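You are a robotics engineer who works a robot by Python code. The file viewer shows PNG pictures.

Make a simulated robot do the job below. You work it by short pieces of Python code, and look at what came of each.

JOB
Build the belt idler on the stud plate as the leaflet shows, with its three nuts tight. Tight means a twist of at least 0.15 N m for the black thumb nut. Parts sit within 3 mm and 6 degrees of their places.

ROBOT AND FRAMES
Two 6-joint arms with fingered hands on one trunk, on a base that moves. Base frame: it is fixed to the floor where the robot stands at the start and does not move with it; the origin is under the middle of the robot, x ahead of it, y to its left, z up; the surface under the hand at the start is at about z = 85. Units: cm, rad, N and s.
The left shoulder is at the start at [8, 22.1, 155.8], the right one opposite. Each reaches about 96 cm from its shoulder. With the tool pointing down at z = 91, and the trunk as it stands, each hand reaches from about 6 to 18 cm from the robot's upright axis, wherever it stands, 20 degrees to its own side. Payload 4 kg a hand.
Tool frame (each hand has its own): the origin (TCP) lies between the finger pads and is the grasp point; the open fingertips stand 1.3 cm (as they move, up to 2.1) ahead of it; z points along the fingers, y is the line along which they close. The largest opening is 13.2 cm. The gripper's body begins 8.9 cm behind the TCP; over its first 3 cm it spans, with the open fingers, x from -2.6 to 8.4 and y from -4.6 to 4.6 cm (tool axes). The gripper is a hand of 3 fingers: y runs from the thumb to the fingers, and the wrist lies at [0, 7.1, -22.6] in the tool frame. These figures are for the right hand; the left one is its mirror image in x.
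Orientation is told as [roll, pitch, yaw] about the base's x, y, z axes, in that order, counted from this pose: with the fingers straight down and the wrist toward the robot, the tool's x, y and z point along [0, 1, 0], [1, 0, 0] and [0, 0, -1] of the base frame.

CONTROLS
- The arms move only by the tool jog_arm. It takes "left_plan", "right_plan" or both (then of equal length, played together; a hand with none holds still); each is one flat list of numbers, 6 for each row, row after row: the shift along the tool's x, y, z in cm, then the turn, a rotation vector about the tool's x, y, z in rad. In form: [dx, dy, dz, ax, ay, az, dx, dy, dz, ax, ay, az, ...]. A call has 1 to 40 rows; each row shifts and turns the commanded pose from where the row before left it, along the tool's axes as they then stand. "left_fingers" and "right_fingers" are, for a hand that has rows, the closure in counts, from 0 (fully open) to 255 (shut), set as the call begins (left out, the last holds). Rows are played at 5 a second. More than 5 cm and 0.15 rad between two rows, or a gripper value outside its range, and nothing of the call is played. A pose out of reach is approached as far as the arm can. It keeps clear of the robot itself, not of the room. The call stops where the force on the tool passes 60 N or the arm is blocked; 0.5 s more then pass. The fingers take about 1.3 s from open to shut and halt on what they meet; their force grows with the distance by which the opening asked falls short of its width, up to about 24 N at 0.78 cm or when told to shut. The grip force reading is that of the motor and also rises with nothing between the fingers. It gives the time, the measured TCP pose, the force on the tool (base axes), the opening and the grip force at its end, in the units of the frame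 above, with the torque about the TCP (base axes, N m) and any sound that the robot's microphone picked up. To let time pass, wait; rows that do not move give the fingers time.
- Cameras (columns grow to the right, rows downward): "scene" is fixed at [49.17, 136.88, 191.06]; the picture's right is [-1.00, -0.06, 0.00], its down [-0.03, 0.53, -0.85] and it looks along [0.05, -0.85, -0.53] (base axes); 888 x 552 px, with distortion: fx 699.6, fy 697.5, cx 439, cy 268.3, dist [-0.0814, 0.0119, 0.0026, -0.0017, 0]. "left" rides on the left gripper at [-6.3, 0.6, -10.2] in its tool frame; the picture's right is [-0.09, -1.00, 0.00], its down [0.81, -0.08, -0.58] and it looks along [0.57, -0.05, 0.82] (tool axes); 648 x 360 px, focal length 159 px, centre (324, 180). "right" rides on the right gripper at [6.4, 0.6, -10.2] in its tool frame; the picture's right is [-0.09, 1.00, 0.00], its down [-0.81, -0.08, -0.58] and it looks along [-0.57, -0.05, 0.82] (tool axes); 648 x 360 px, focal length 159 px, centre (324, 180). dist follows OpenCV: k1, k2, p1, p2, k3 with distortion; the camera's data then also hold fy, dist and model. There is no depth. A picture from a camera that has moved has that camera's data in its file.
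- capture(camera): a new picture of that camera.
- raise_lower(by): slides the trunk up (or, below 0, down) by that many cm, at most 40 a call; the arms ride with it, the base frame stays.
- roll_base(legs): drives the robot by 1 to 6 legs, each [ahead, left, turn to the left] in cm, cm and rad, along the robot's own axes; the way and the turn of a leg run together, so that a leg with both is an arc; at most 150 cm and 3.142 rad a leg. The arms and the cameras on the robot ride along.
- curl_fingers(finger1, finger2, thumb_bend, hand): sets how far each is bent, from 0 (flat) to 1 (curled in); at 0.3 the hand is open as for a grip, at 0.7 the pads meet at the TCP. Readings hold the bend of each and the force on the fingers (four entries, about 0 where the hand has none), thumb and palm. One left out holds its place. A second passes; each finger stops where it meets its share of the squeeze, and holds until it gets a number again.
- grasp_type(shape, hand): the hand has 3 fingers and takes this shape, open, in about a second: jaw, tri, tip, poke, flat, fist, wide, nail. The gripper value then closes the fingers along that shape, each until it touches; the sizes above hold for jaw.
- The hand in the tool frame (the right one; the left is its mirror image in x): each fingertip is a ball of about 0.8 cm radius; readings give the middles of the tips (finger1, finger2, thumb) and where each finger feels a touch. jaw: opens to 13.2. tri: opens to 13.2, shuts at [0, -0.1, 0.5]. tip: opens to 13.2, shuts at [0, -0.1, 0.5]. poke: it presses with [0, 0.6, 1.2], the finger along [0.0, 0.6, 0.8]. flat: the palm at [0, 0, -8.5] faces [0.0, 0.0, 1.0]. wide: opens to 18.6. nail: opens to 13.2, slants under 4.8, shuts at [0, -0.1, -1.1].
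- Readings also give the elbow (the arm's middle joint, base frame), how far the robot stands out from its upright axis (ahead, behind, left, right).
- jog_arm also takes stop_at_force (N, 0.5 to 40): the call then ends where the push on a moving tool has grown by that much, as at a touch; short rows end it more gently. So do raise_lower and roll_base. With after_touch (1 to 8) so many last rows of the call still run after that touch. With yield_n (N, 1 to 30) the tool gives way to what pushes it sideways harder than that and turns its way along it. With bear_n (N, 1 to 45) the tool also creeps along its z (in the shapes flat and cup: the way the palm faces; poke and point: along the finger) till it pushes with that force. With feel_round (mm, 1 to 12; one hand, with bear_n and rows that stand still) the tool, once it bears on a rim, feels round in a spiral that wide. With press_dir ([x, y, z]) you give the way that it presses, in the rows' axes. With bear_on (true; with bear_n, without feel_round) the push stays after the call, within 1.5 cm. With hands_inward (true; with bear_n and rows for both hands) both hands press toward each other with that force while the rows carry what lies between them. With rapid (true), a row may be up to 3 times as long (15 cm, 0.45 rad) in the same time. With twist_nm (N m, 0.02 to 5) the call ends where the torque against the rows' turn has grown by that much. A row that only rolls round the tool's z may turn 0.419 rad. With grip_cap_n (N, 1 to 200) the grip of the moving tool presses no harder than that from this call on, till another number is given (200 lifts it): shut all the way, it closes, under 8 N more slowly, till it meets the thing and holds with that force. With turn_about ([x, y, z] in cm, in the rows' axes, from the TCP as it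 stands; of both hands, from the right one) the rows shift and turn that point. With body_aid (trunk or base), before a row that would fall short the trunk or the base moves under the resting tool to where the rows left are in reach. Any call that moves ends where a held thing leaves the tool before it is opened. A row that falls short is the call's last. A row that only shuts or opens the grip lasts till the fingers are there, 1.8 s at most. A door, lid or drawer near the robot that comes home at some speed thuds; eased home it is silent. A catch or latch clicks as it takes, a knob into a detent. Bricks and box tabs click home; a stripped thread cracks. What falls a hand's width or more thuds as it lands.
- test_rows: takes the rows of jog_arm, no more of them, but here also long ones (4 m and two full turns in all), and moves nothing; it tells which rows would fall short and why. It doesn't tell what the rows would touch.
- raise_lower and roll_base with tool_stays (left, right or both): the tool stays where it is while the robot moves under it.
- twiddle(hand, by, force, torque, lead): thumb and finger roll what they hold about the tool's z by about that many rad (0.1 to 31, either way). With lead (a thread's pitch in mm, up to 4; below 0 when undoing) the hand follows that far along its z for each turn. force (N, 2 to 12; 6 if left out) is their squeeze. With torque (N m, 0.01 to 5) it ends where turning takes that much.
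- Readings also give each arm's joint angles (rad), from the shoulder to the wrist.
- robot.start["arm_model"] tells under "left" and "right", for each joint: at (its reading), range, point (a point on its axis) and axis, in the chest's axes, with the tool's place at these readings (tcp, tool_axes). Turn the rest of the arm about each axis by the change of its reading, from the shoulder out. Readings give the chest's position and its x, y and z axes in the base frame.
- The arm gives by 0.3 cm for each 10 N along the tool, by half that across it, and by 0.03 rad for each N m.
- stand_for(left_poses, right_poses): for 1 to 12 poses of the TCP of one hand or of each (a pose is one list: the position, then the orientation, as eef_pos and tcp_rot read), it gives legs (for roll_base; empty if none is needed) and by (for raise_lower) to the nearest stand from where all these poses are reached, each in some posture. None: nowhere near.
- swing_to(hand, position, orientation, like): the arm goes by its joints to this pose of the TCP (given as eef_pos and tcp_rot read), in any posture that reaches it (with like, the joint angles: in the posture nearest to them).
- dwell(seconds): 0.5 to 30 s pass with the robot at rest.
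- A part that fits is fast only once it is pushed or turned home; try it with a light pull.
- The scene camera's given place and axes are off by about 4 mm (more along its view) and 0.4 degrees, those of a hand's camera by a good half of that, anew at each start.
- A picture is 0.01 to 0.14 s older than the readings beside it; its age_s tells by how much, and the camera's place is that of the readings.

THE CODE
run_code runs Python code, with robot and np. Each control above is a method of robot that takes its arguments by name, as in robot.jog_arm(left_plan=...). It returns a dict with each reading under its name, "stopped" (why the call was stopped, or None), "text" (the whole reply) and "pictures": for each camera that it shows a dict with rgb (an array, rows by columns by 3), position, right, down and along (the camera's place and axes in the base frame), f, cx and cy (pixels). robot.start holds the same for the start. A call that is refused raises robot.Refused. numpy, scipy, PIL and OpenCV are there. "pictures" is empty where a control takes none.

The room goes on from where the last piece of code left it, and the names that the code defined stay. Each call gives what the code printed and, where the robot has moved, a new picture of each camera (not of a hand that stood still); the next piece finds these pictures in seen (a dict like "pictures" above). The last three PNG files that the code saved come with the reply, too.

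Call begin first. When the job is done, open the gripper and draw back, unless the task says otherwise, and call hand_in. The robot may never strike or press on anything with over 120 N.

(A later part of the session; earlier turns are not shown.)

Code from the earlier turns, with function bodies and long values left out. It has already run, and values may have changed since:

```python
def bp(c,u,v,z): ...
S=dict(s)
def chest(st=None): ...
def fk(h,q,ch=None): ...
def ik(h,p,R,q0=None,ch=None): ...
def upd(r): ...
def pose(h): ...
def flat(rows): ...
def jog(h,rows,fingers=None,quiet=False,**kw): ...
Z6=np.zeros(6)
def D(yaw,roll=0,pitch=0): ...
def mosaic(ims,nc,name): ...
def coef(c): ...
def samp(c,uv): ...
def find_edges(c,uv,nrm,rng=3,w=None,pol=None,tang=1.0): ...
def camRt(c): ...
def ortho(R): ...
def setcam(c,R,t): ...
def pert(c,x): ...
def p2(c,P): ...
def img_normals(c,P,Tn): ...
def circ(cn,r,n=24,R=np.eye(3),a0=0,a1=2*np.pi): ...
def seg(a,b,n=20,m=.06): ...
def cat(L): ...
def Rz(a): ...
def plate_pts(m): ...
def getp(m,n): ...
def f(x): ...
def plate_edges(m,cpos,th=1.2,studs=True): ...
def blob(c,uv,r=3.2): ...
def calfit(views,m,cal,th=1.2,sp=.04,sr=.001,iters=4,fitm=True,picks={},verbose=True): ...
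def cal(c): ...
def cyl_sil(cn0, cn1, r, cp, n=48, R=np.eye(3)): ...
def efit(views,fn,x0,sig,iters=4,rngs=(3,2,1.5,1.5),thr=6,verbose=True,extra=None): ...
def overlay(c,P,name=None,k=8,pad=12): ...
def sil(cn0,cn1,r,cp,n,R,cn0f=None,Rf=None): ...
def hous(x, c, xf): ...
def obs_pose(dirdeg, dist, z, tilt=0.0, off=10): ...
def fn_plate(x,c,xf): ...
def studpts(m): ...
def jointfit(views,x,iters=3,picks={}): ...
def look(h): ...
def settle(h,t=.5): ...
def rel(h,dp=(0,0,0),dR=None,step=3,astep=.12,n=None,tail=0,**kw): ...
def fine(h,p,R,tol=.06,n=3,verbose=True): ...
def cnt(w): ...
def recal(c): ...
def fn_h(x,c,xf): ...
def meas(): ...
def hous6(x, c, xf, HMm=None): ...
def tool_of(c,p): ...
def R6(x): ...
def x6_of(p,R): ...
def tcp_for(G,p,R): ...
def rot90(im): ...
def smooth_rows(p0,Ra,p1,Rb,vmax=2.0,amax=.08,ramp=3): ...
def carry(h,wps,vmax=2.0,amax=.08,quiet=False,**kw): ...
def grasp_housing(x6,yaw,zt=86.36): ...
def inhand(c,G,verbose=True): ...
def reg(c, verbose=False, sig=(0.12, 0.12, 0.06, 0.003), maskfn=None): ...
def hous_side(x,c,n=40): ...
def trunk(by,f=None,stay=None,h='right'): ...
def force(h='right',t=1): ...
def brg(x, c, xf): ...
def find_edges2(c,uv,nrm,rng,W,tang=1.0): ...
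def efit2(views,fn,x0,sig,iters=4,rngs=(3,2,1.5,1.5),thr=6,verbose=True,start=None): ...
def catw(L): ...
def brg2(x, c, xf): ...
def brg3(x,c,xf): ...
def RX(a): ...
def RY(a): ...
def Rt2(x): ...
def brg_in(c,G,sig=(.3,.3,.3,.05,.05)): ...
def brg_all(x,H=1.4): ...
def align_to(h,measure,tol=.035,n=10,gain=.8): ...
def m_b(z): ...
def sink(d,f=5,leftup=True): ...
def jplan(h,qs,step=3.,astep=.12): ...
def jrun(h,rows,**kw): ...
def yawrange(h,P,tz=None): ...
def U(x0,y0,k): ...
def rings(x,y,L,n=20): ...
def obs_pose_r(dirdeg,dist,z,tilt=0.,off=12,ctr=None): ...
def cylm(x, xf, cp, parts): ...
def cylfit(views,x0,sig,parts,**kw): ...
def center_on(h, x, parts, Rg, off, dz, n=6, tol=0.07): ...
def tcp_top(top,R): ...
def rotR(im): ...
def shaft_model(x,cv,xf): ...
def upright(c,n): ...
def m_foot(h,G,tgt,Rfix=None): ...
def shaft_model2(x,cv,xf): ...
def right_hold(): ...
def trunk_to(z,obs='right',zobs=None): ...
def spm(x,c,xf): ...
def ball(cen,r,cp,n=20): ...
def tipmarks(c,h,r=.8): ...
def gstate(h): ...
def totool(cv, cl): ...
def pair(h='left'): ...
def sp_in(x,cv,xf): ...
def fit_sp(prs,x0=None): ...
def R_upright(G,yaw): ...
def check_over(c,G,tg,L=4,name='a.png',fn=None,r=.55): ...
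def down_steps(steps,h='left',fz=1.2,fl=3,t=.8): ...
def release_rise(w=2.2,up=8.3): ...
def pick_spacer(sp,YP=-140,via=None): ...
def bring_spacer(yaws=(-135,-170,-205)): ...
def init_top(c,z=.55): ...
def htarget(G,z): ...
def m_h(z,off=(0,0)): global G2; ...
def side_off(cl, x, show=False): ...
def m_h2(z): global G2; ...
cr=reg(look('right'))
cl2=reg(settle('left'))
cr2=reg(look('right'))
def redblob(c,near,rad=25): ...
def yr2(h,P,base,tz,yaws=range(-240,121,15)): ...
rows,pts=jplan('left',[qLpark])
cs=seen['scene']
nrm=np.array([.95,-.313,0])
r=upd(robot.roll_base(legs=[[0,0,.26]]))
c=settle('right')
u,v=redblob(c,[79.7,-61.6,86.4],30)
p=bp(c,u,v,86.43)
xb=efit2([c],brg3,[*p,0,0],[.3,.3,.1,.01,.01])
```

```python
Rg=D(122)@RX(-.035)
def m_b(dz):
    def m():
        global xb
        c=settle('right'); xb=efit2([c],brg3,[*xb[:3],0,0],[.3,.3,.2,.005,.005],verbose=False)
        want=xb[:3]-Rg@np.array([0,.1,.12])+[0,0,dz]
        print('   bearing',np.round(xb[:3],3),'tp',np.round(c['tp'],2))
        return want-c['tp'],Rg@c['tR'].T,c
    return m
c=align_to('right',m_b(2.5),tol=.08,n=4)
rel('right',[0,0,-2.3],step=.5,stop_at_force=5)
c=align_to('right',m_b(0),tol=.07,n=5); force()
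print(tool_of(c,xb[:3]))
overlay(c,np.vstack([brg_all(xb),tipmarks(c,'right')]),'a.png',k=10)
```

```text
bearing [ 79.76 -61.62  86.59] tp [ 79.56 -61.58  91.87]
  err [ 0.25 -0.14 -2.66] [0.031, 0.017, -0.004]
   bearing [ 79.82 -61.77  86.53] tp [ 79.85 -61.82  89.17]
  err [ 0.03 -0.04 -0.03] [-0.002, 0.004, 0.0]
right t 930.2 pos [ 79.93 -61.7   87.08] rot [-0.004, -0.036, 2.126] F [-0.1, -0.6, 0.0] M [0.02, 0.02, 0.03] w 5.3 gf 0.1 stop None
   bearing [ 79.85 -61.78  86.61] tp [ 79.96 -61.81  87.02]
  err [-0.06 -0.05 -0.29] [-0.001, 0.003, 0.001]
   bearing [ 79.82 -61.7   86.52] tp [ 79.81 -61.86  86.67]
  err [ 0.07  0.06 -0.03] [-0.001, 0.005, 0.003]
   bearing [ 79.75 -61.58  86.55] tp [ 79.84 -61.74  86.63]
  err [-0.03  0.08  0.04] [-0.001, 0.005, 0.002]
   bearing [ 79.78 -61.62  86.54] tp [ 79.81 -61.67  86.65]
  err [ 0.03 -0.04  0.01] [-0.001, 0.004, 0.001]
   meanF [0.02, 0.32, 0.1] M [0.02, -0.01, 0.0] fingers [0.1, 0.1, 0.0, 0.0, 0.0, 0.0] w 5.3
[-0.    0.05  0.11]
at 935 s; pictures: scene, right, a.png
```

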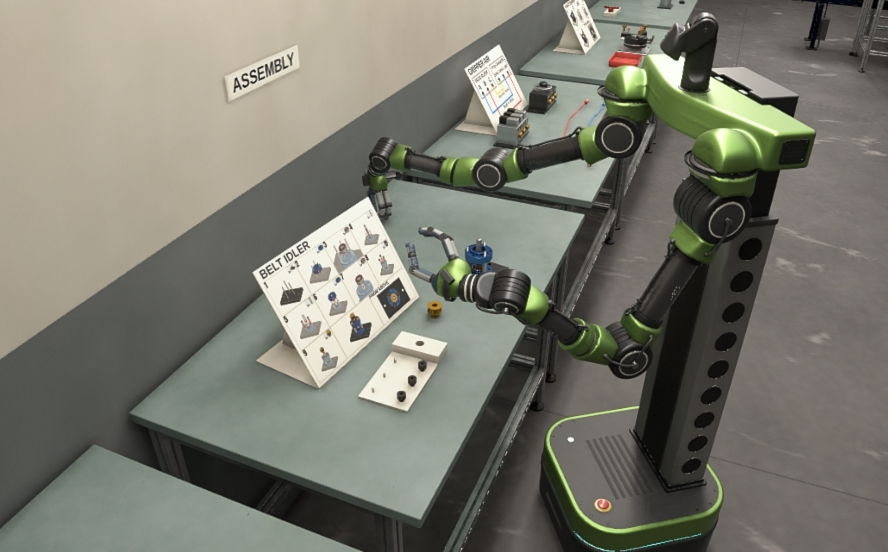

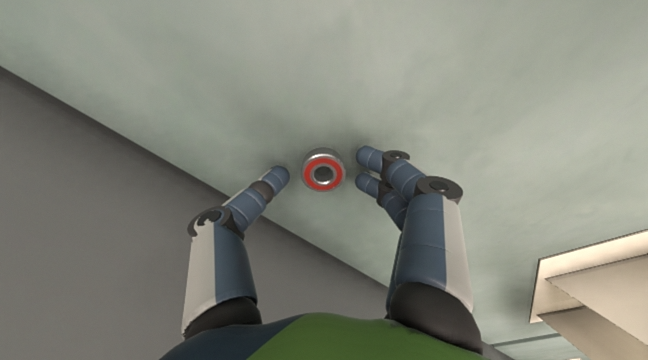

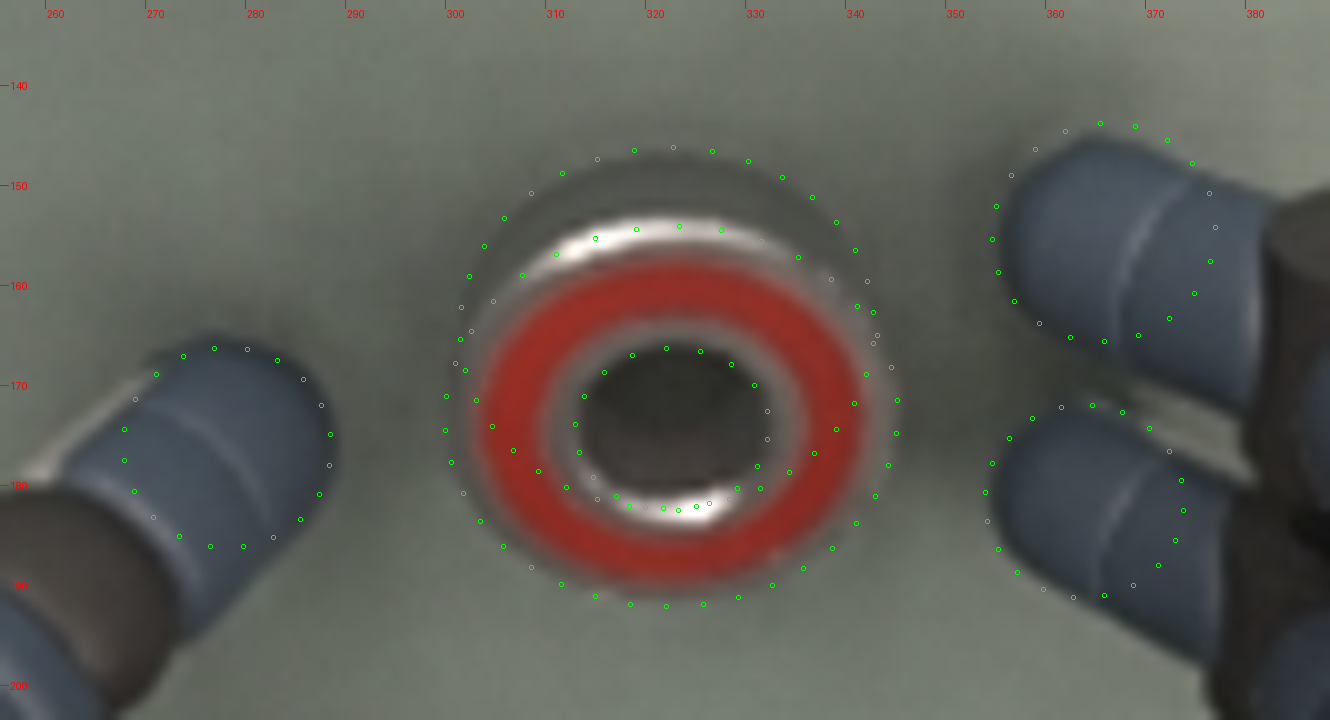

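```python
for k in ('GB','Gb','GBr'):
    if k in globals(): print(k,globals()[k])
GB2=(tool_of(c,xb[:3]),c['tR'].T@np.array([0,0,1.]))
jog('right',[Z6]*3,fingers=cnt(3.8))
jog('right',[Z6]*6,fingers=255,grip_cap_n=200); gstate('right')
c=settle('right'); GB2,x=brg_in(c,GB2); force()
p,R=pose('right'); carry('right',[(p+[0,0,1.2],None)],vmax=.5)
c=settle('right',1); GB2,x=brg_in(c,GB2); force()
c=settle('right',3); GB2,x=brg_in(c,GB2); gstate('right')
overlay(c,np.vstack([brg_all(x),tipmarks(c,'right')]),'a.png',k=10)
```

```text
GB (array([0.06, 0.12, 0.17]), array([-0.01,  0.04, -1.  ]))
right t 936.1 pos [ 79.75 -61.74  86.71] rot [-0.005, -0.034, 2.126] F [-0.2, -1.1, 0.0] M [-0.03, 0.0, 0.02] w 3.79 gf 0.0 stop None
right t 938.4 pos [ 79.79 -61.7   86.79] rot [-0.005, -0.034, 2.126] F [-0.1, 0.2, -0.3] M [-0.03, -0.01, 0.01] w 2.96 gf 17.0 stop None
   tips [[1.17, 2.04, 0.55], [-1.23, 2.17, 0.48], [-0.04, -2.25, 0.31]] F [7.4, 10.1, 0.1, 0.0, 16.7, 0.0] gf 17.0 w 2.96 touch [[0.86, 1.68, 0.51], [-0.99, 1.71, 0.53], [-0.12, -1.65, 0.25]]
bearing in hand [-0.01  0.17 -0.03] [-0.022, 0.056, -0.998] world [79.708, -61.512, 86.805, -0.027, 0.003] [7.4, 10.1, 0.1, 0.0, 16.8, 0.0] 2.96
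   meanF [0.21, 0.04, 0.2] M [-0.01, 0.01, -0.01] fingers [7.4, 10.0, 0.0, 0.0, 16.8, 0.0] w 2.96
right t 941.5 pos [ 79.8  -61.68  87.97] rot [-0.006, -0.033, 2.129] F [0.1, -0.6, -0.1] M [0.03, 0.01, 0.02] w 2.96 gf 16.5 stop None
bearing in hand [ 0.01  0.12 -0.04] [-0.016, 0.052, -0.999] world [79.719, -61.665, 87.947, -0.023, -0.0] [6.9, 9.9, 0.0, 0.1, 16.1, 0.1] 2.95
   meanF [0.17, -0.15, -0.57] M [0.01, -0.02, 0.03] fingers [6.9, 9.9, 0.1, 0.0, 16.1, 0.0] w 2.95
bearing in hand [ 0.01  0.12 -0.03] [-0.014, 0.046, -0.999] world [79.727, -61.663, 87.938, -0.017, 0.002] [6.8, 10.0, 0.0, 0.0, 16.1, 0.0] 2.95
   tips [[1.17, 2.04, 0.55], [-1.23, 2.17, 0.48], [-0.04, -2.25, 0.31]] F [6.8, 10.0, 0.0, 0.0, 16.1, 0.0] gf 16.4 w 2.95 touch [[0.87, 1.64, 0.42], [-0.96, 1.71, 0.5], [-0.15, -1.57, 0.25]]
at 947 s; pictures: scene, right, a.png
```

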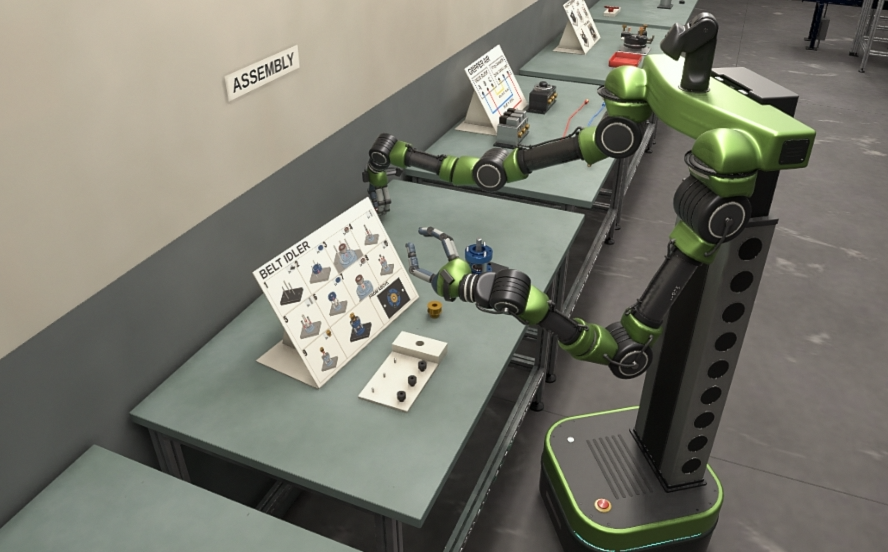

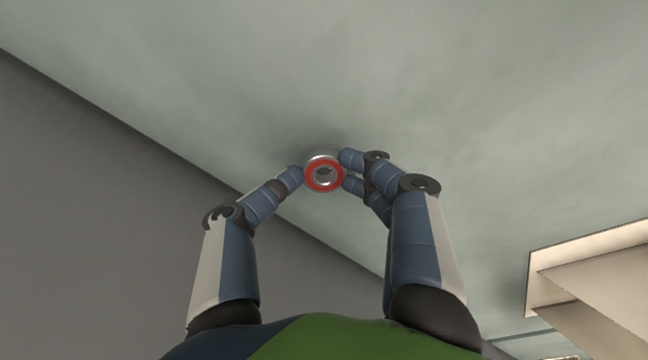

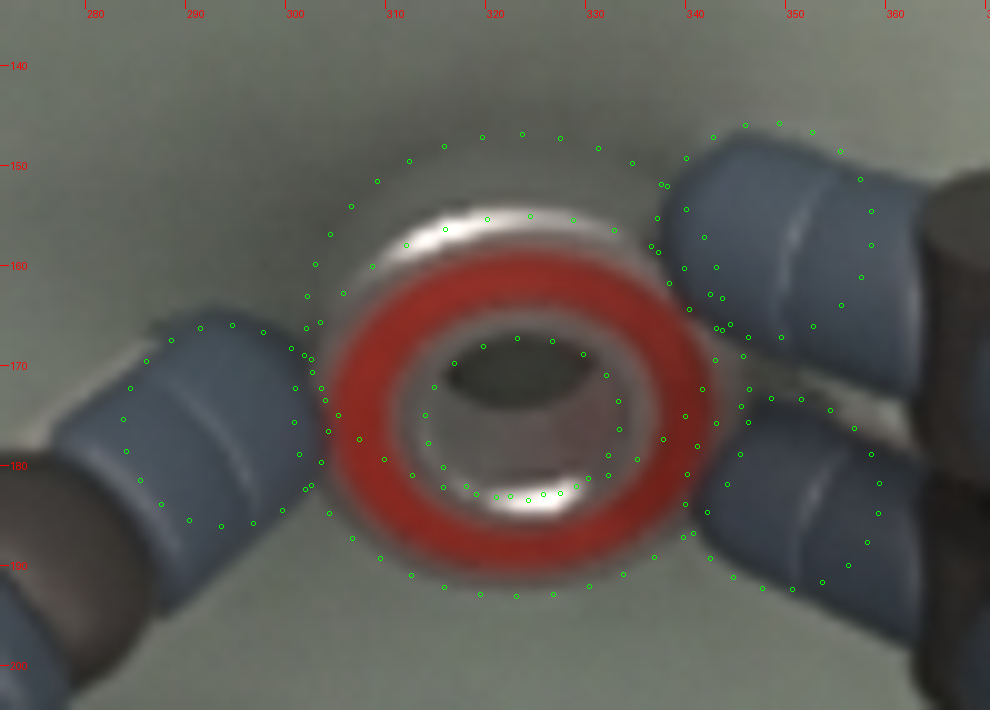

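```python
carry('right',[([75,-58,88.5],None)],vmax=1.0,quiet=True); trunk(7); c=settle('right'); GB2,x=brg_in(c,GB2)
carry('right',[([69,-53.5,89.5],None)],vmax=1.0,quiet=True); trunk(6); c=settle('right'); GB2,x=brg_in(c,GB2)
carry('right',[([64,-49.3,89.5],D(130)@RX(-.035))],vmax=1.0,quiet=True); trunk(3); c=settle('right'); GB2,x=brg_in(c,GB2)
print(S['chest position'],S['right_joint angles'],S['right_elbow'],pose('left')[0])
```

```text
right t 950.5 pos [ 74.96 -57.98  95.45] rot [-0.004, -0.036, 2.127] F [0.2, 0.3, -0.3] M [0.03, 0.01, 0.02] w 2.95 gf 17.2 stop None
bearing in hand [-0.02  0.12 -0.04] [-0.017, 0.045, -0.999] world [75.006, -57.853, 95.559, -0.014, 0.006] [6.9, 9.9, 0.1, 0.1, 16.1, 0.0] 2.95
right t 955.9 pos [ 69.15 -53.71  95.25] rot [-0.004, -0.036, 2.128] F [0.1, -0.9, -0.5] M [-0.02, -0.01, 0.03] w 2.95 gf 16.6 stop None
bearing in hand [0.01 0.06 0.  ] [-0.011, 0.026, -1.0] world [69.174, -53.604, 95.392, 0.004, 0.011] [6.2, 8.9, 0.0, 0.0, 14.5, 0.1] 2.84
right t 960.6 pos [ 63.99 -49.16  92.45] rot [0.003, -0.039, 2.267] F [-0.5, 0.0, -0.9] M [0.01, 0.01, -0.01] w 2.92 gf 16.9 stop None
bearing in hand [-0.03  0.11 -0.01] [0.003, 0.022, -1.0] world [63.63, -49.241, 92.491, 0.014, 0.01] [6.4, 8.5, 0.0, 0.1, 14.1, 0.1] 2.84
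[-1.62, -15.11, 142.26] [0.466, 0.326, 0.0, 1.576, -0.398, -1.37, -2.501] [26.61, -37.4, 108.02] [ 60.96   6.85 132.05]
at 961 s; pictures: scene, right, left
```

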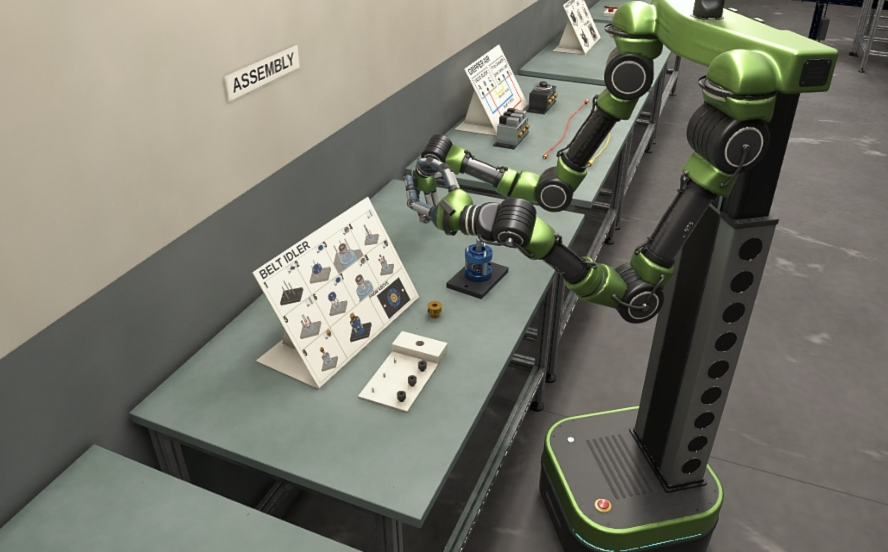

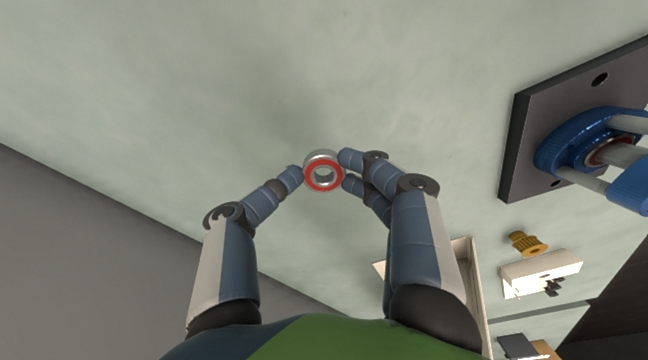

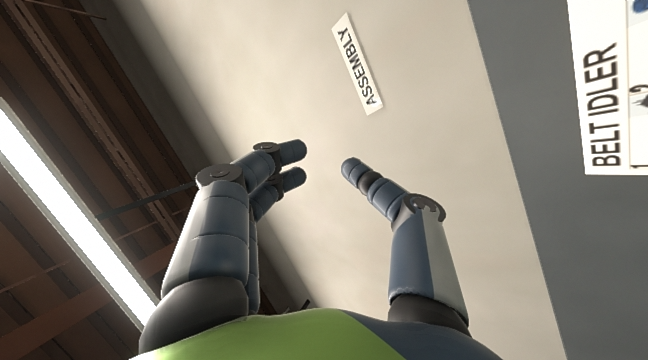

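```python
carry('right',[([59,-46,87.3],None)],vmax=1.0,quiet=True); c=settle('right'); GB2,x=brg_in(c,GB2)
ok=down_steps([.3,.2,.15,.1,.1,.1,.1],'right',fz=0.6,fl=3)
jog('right',[Z6]*4,fingers=cnt(5.2)); c=settle('right'); xb=efit2([c],brg3,[*x[:2],86.45,0,0],[.3,.3,.2,.01,.01])
trunk(12)
```

```text
bearing in hand [-0.04  0.12  0.03] [0.006, 0.031, -0.999] world [58.934, -45.802, 87.223, 0.008, 0.001] [6.4, 8.6, 0.0, 0.0, 14.1, 0.0] 2.84
  down 0.30 z 87.03 F [ 0.01  0.06 -0.78] [6.4, 8.6, 0.1, 0.1, 14.2, 0.0]  []
  down 0.50 z 86.85 F [ 0.    0.18 -0.28] [6.4, 8.5, 0.0, 0.0, 14.2, 0.0]  []
  down 0.65 z 86.62 F [ 0.36 -0.06 -0.47] [6.5, 8.6, 0.0, 0.1, 14.1, 0.1]  []
  down 0.75 z 86.63 F [-0.09  0.36  0.73] [6.7, 9.0, 0.0, 0.0, 14.2, 0.0]  []
right t 972.3 pos [ 59.14 -45.95  86.54] rot [0.003, -0.039, 2.267] F [0.2, 0.2, 0.0] M [0.02, 0.05, -0.01] w 5.24 gf 0.1 stop None
fit [59.075, -45.708, 86.572, -0.001, -0.002] 
 sd [0.018, 0.014, 0.034, 0.007, 0.007] n 64 / 64 cost 2.6
right t 974.8 pos [ 59.09 -45.92  98.46] rot [0.003, -0.039, 2.267] F [0.1, 0.1, -0.3] M [-0.03, 0.02, -0.02] w 5.24 gf 0.1 stop None
at 975 s; pictures: scene, right, left
```

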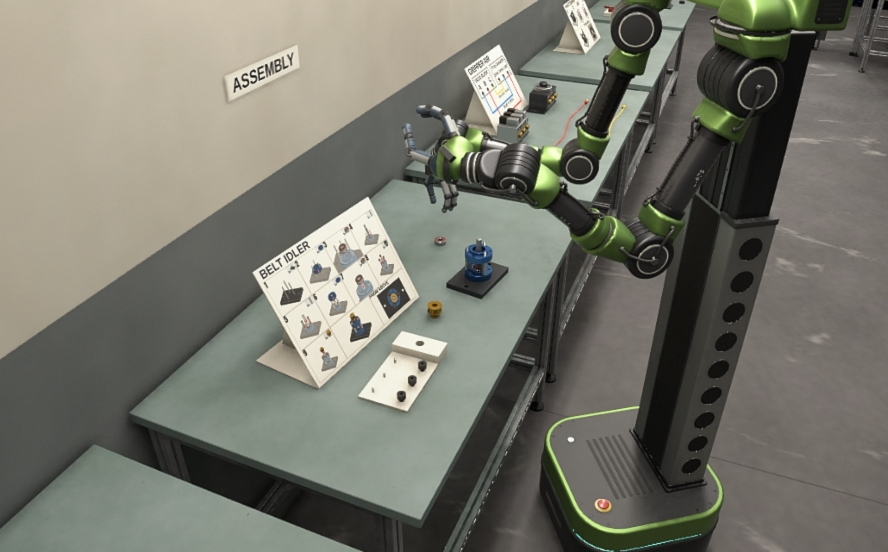

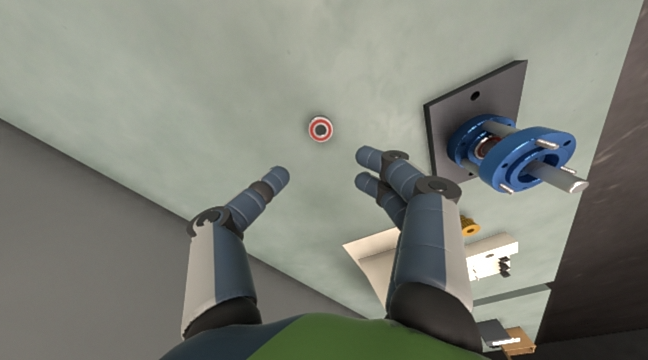

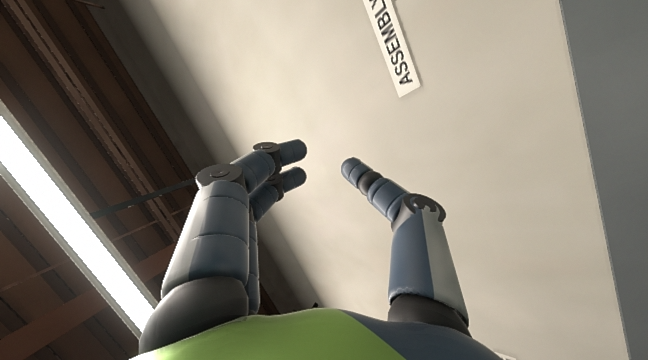

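```python
r=upd(robot.roll_base(legs=[[0,0,-.26]])); print(r['stopped'],S['robot x, y, heading'],S['chest position'],S['chest axes'])
c0,A=chest(); d=A.T@(np.array([.3,0,0])-np.r_[c0[:2],0]); print(d)
r=upd(robot.roll_base(legs=[[float(d[0]),float(d[1]),0]])); print(r['stopped'],S['robot x, y, heading'],S['chest position'],S['chest axes'])
print(pose('right')[0]); c=reg(settle('right'),True); print(c['regd'])
for tz in (150,147,144): print(tz,yawrange('right',[59.1,-45.7,86.5],tz))
```

```text
None [-1.97, -14.85, -0.007] [-1.64, -15.12, 153.66] [[1.0, -0.0041, -0.0026], [0.0041, 1.0, -0.0003], [0.0026, 0.0003, 1.0]]
[ 1.88 15.13  0.01]
None [-0.06, -0.14, -0.002] [0.45, 0.24, 153.65] [[1.0, -0.0015, -0.0028], [0.0015, 1.0, -0.0013], [0.0028, 0.0013, 1.0]]
[ 51.04 -45.39  98.68]
fit [47.531, -25.924, 86.566, -2.064] 
 sd [0.014, 0.033, 0.042, 0.002] n 51 / 52 cost 3.8
[-0.07  0.13  0.03  0.  ]
150 -240(0.75-) -225(0.41-) -195(0.13+) -180(0.51+) -165(0.84+) -150(0.87+) -135(0.73+) -120(0.60+) -105(0.50+) 60(0.53-) 75(0.64-) 90(0.77-) 105(0.91-) 120(0.75-)
147 -240(0.70-) -225(0.37-) -195(0.11+) -180(0.47+) -165(0.78+) -150(0.79+) -135(0.65+) -120(0.51+) -105(0.40+) -90(0.32+) -75(0.18+) 30(0.31-) 45(0.34-) 60(0.43-) 75(0.55-) 90(0.69-) 105(0.83-) 120(0.70-)
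144 -240(0.65-) -225(0.34-) -195(0.09+) -180(0.43+) -165(0.73+) -150(0.71+) -135(0.57+) -120(0.43+) -105(0.31+) -90(0.20+) -75(0.14+) -60(0.11+) 0(0.18-) 15(0.11-) 30(0.15-) 45(0.23-) 60(0.34-) 75(0.47-) 90(0.61-) 105(0.75-) 120(0.65-)
at 979 s; pictures: scene, right, left
```

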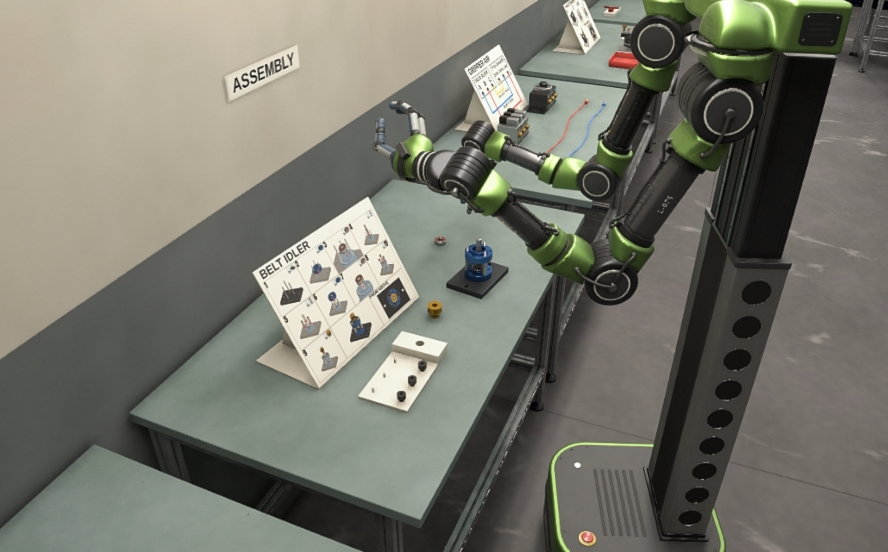

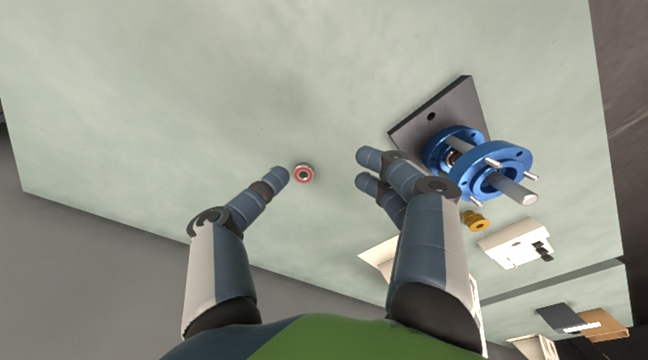

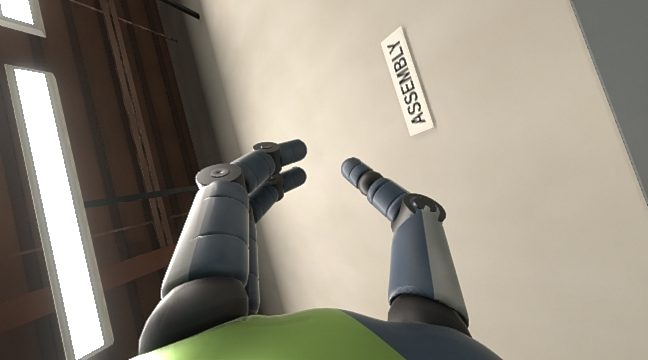

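```python
pL,RL=obs_pose(124,25,103,.12,12)
q1,e,m=ik('left',pL,RL,[-.5,-.09,0,1.42,.64,-.8,-1]); print(q1,e,m)
qm=np.array([-.2,0.0,0,1.8,.65,-.95,-1.05]); print(fk('left',qm)[0])
rows,pts=jplan('left',[qm,q1]); print([np.round(p).tolist() for p,R in pts[::2]]); print(robot.test_rows(left_plan=flat(rows))['text'][:100])
jrun('left',rows)
Rg=D(121.7)@RX(-.035)
carry('right',[([59.1,-45.8,95],Rg)],vmax=2.5,quiet=True); trunk(-4)
xb[2]=86.5
c=align_to('right',m_b(2.5),tol=.08,n=4)
rel('right',[0,0,-2.3],step=.5,stop_at_force=5)
c=align_to('right',m_b(0.08),tol=.06,n=6); force()
print(tool_of(c,xb[:3]))
overlay(c,np.vstack([brg_all(xb),tipmarks(c,'right')]),'a.png',k=10)
```

```text
[-0.48 -0.18  0.    1.71  0.56 -0.99 -0.89] 3.028895077414446e-12 0.8549570639447059
[ 59.09  -4.23 116.96]
[[66.0, 4.0, 141.0], [66.0, 2.0, 136.0], [65.0, 0.0, 131.0], [64.0, -1.0, 127.0], [62.0, -3.0, 122.0], [60.0, -4.0, 117.0], [57.0, -7.0, 113.0], [53.0, -9.0, 110.0], [50.0, -11.0, 106.0], [46.0, -12.0, 103.0]]
every row is in reach
left fingertips at the last pose, as now bent (base frame): [[43.1, -13.3, 103
left t 983.4 pos [ 43.82 -12.36 100.93] rot [0.014, -1.453, -1.194] F [-0.4, 0.2, -0.1] M [0.0, -0.01, 0.02] w 2.49 gf 0.0 stop None
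right t 986.5 pos [ 59.05 -45.86  90.83] rot [0.003, -0.034, 2.122] F [-0.6, 0.4, -0.2] M [0.04, 0.0, 0.01] w 5.25 gf 0.1 stop None
   bearing [ 59.03 -45.76  86.59] tp [ 59.04 -45.9   90.84]
  err [ 0.04  0.05 -1.64] [0.002, -0.004, 0.002]
   bearing [ 59.05 -45.73  86.49] tp [ 59.04 -45.82  89.12]
  err [ 0.06 -0.   -0.02] [0.003, -0.001, 0.001]
right t 989.9 pos [ 59.07 -45.9   87.  ] rot [0.004, -0.034, 2.122] F [0.2, -0.2, -0.8] M [0.0, 0.02, -0.04] w 5.25 gf 0.0 stop None
   bearing [ 58.96 -45.77  86.52] tp [ 59.02 -45.87  86.87]
  err [-0.01  0.01 -0.15] [0.002, -0.002, 0.001]
   bearing [ 59.06 -45.79  86.48] tp [ 59.12 -45.95  86.72]
  err [-0.01  0.07 -0.04] [0.002, -0.004, 0.001]
   bearing [ 59.05 -45.79  86.49] tp [ 59.12 -45.95  86.72]
  err [-0.01  0.07 -0.04] [0.002, -0.004, 0.0]
   bearing [ 59.04 -45.73  86.57] tp [ 59.15 -45.85  86.75]
  err [-0.05  0.03  0.02] [0.001, -0.002, 0.003]
   bearing [ 59.04 -45.73  86.57] tp [ 59.15 -45.81  86.72]
  err [-0.06 -0.    0.05] [0.001, -0.002, 0.003]
   bearing [ 59.05 -45.71  86.7 ] tp [ 59.16 -45.78  86.81]
  err [-0.05 -0.03  0.09] [0.002, -0.002, 0.001]
   meanF [-0.01, 0.09, 0.03] M [-0.06, -0.03, 0.01] fingers [0.0, 0.0, 0.0, 0.1, 0.0, 0.0] w 5.25
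[0.06 0.11 0.11]
at 996 s; pictures: scene, right, left, a.png
```

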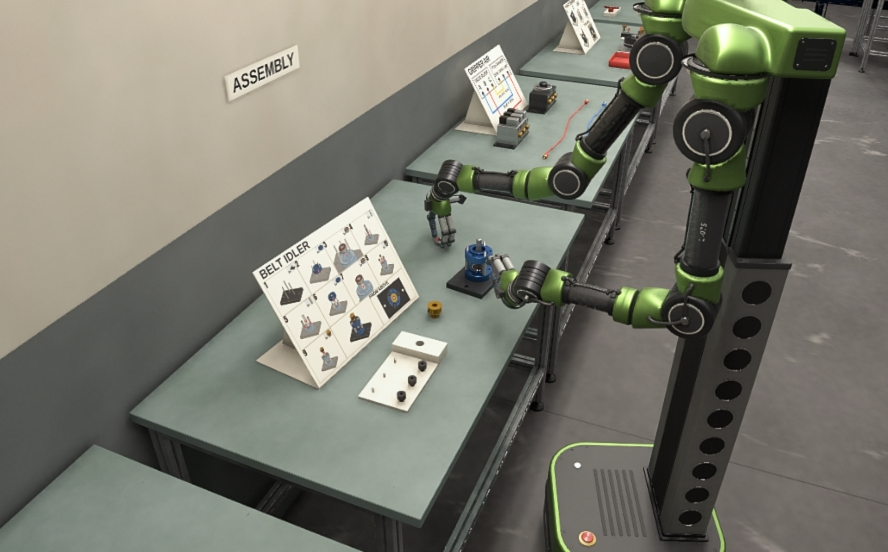

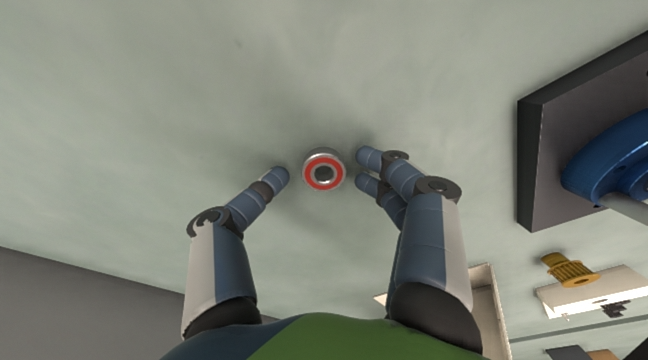

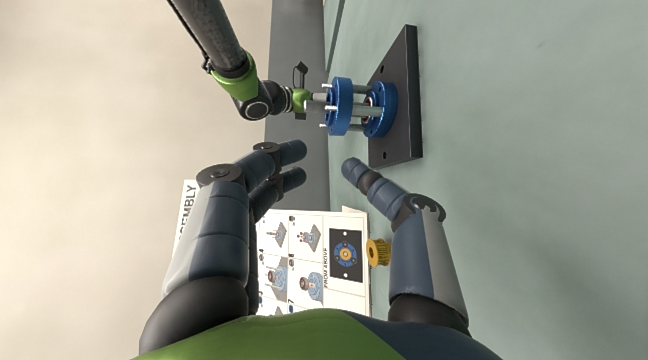

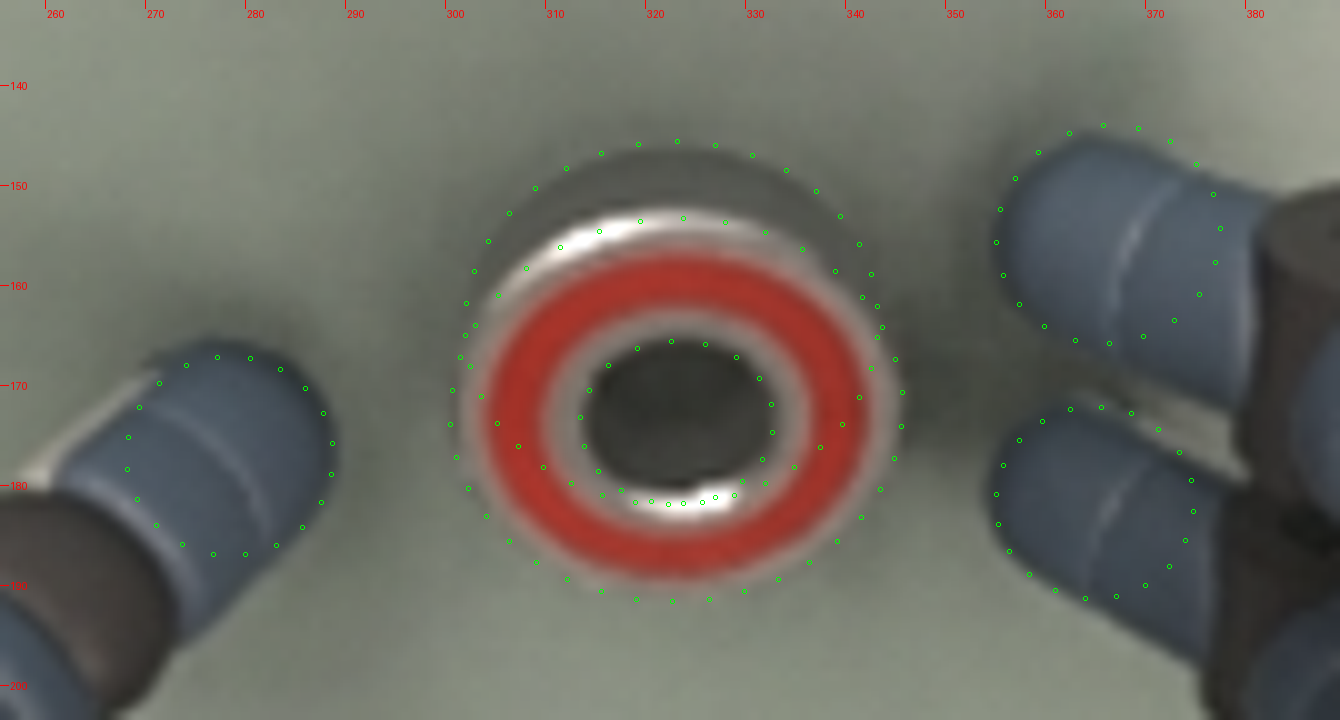

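```python
GB2=(tool_of(c,xb[:3]),c['tR'].T@np.array([0,0,1.]))
jog('right',[Z6]*8,fingers=255,grip_cap_n=200); gstate('right')
c=settle('right'); GB2,x=brg_in(c,GB2); force()
p,R=pose('right'); carry('right',[(p+[0,0,1.2],None)],vmax=.5)
c=settle('right',1); GB2,x=brg_in(c,GB2); force()
c=settle('right',2); GB2,x=brg_in(c,GB2); gstate('right')
```

```text
right t 998.5 pos [ 59.24 -45.81  86.65] rot [0.004, -0.034, 2.122] F [0.8, -0.8, 0.6] M [-0.04, -0.03, 0.01] w 2.95 gf 24.0 stop None
   tips [[1.23, 1.97, 0.47], [-1.17, 1.99, 0.45], [0.02, -2.29, 0.31]] F [11.4, 10.8, 0.0, 0.0, 21.4, 0.1] gf 24.0 w 2.95 touch [[0.93, 1.56, 0.5], [-0.79, 1.6, 0.47], [-0.09, -1.73, 0.32]]
bearing in hand [0.07 0.06 0.04] [-0.001, 0.064, -0.998] world [59.065, -45.772, 86.755, -0.027, -0.013] [11.4, 10.9, 0.0, 0.1, 21.5, 0.1] 2.95
   meanF [0.17, 0.05, 0.09] M [0.01, -0.02, -0.01] fingers [11.4, 10.9, 0.0, 0.0, 21.4, 0.1] w 2.95
right t 1001.6 pos [ 59.08 -45.66  88.02] rot [0.003, -0.034, 2.122] F [0.5, 0.3, -1.2] M [0.0, 0.0, 0.02] w 2.95 gf 24.0 stop None
bearing in hand [0.09 0.02 0.03] [-0.005, 0.053, -0.999] world [58.942, -45.704, 88.058, -0.019, -0.004] [11.4, 10.8, 0.0, 0.0, 21.2, 0.0] 2.95
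   meanF [0.42, -0.09, -0.55] M [0.0, 0.01, -0.02] fingers [11.3, 10.8, 0.0, 0.0, 21.2, 0.0] w 2.95
bearing in hand [0.09 0.02 0.03] [-0.003, 0.053, -0.999] world [58.945, -45.702, 88.041, -0.018, -0.006] [11.3, 10.9, 0.1, 0.1, 21.2, 0.0] 2.95
   tips [[1.23, 1.97, 0.47], [-1.17, 1.99, 0.45], [0.02, -2.29, 0.31]] F [11.3, 10.9, 0.1, 0.1, 21.2, 0.0] gf 24.0 w 2.95 touch [[0.93, 1.53, 0.53], [-0.78, 1.64, 0.48], [-0.1, -1.71, 0.26]]
at 1006 s; pictures: scene, right
```

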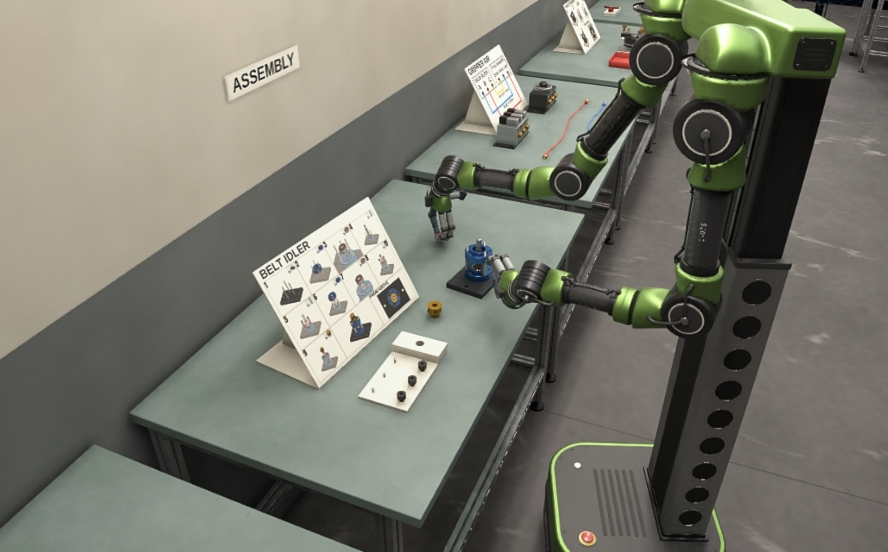

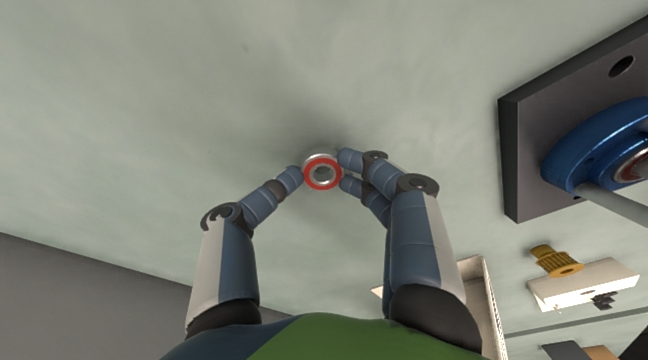

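```python
carry('right',[([54,-38,95],None)],vmax=1.0,quiet=True); trunk(6)
c=reg(settle('right'),True); GB2,x=brg_in(c,GB2); cl=reg(look('left'),True)
parts=[('side',.25,3.0,.75),('far',0,0,.7)]
xs=cylfit([c,cl],[47.63,-26.0,98.25,0,0],[.2,.2,.1,.02,.02],parts)
mosaic([overlay(c,cylm(xs,xs,c['position'],parts)[0],k=10,pad=10),rot90(overlay(cl,cylm(xs,xs,cl['position'],parts)[0],k=14,pad=12))],2,'a.png')
print(S['chest position'],pose('left')[0])
```

```text
right t 1010.2 pos [ 53.73 -38.07 100.75] rot [0.002, -0.037, 2.123] F [0.2, -0.2, -1.5] M [0.01, 0.0, 0.0] w 2.84 gf 24.0 stop None
fit [47.563, -25.958, 86.581, -2.065] 
 sd [0.012, 0.015, 0.032, 0.002] n 51 / 53 cost 4.4
bearing in hand [ 0.06 -0.02  0.06] [0.001, 0.034, -0.999] world [53.639, -38.12, 100.74, 0.001, 0.001] [11.0, 10.4, 0.0, 0.0, 20.3, 0.0] 2.84
fit [47.49, -26.103, 86.704, -2.064] 
 sd [0.011, 0.016, 0.017, 0.001] n 109 / 109 cost 21.0
fit [47.59, -25.881, 98.013, 0.001, 0.008] 
 sd [0.013, 0.029, 0.018, 0.016, 0.008] n 72 / 80 cost 30.9
[0.2, -0.1, 155.62] [ 43.72 -12.39 103.03]
at 1011 s; pictures: scene, right, left, a.png
```

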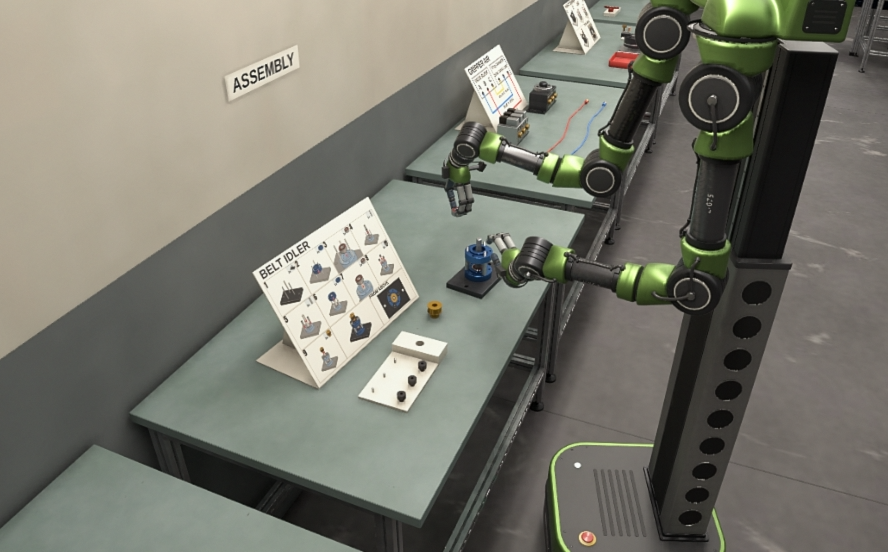

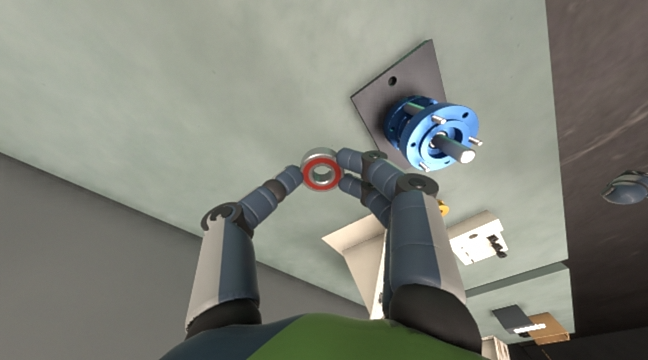

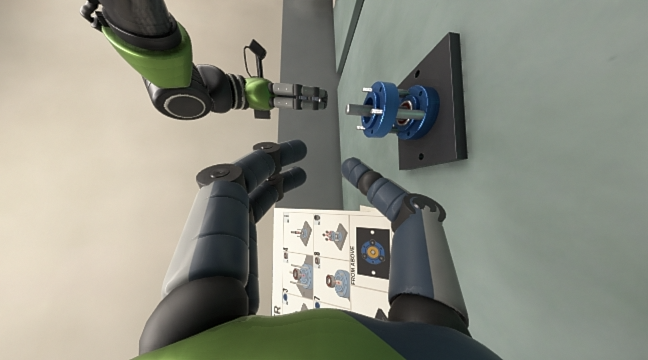

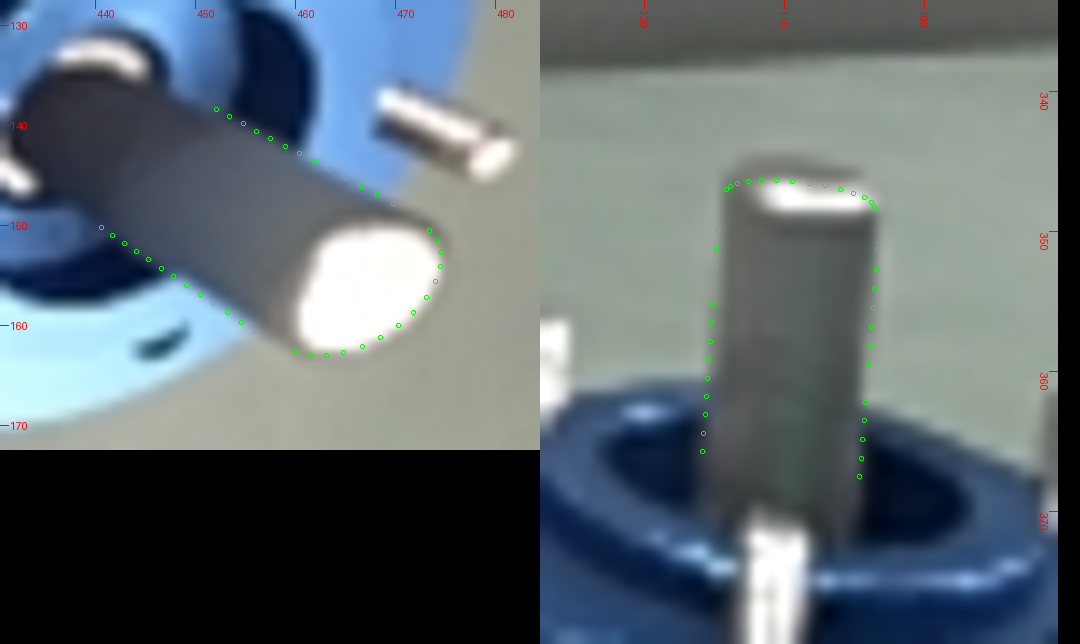

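```python
parts=[('side',.25,3.0,.75)]
xs=cylfit([c,cl,cr,cr2,cl2],[47.62,-26.02,98.25,0,0],[.2,.2,.001,.02,.02],parts)
for vv in ([cr,cl],[cr2,cl],[cr,cl2]): cylfit(vv,[47.62,-26.02,98.25,0,0],[.2,.2,.001,.02,.02],parts)
pp=parts+[('full',0,0,.68)]
mosaic([overlay(cr,cylm(xs,xs,cr['position'],pp)[0],k=14,pad=10),overlay(cr2,cylm(xs,xs,cr2['position'],pp)[0],k=14,pad=10),rot90(overlay(cl,cylm(xs,xs,cl['position'],pp)[0],k=14,pad=12))],3,'a.png')
```

```text
fit [47.608, -26.02, 98.25, -0.007, -0.01] 
 sd [0.013, 0.012, 0.001, 0.007, 0.007] n 124 / 130 cost 43.1
fit [47.644, -25.994, 98.25, -0.011, -0.004] 
 sd [0.02, 0.016, 0.001, 0.009, 0.01] n 49 / 52 cost 10.3
fit [47.664, -26.016, 98.25, -0.009, -0.003] 
 sd [0.021, 0.017, 0.001, 0.009, 0.01] n 51 / 52 cost 11.0
fit [47.625, -26.005, 98.25, -0.011, -0.004] 
 sd [0.021, 0.017, 0.001, 0.009, 0.011] n 49 / 52 cost 11.6
at 1011 s; pictures: a.png
```

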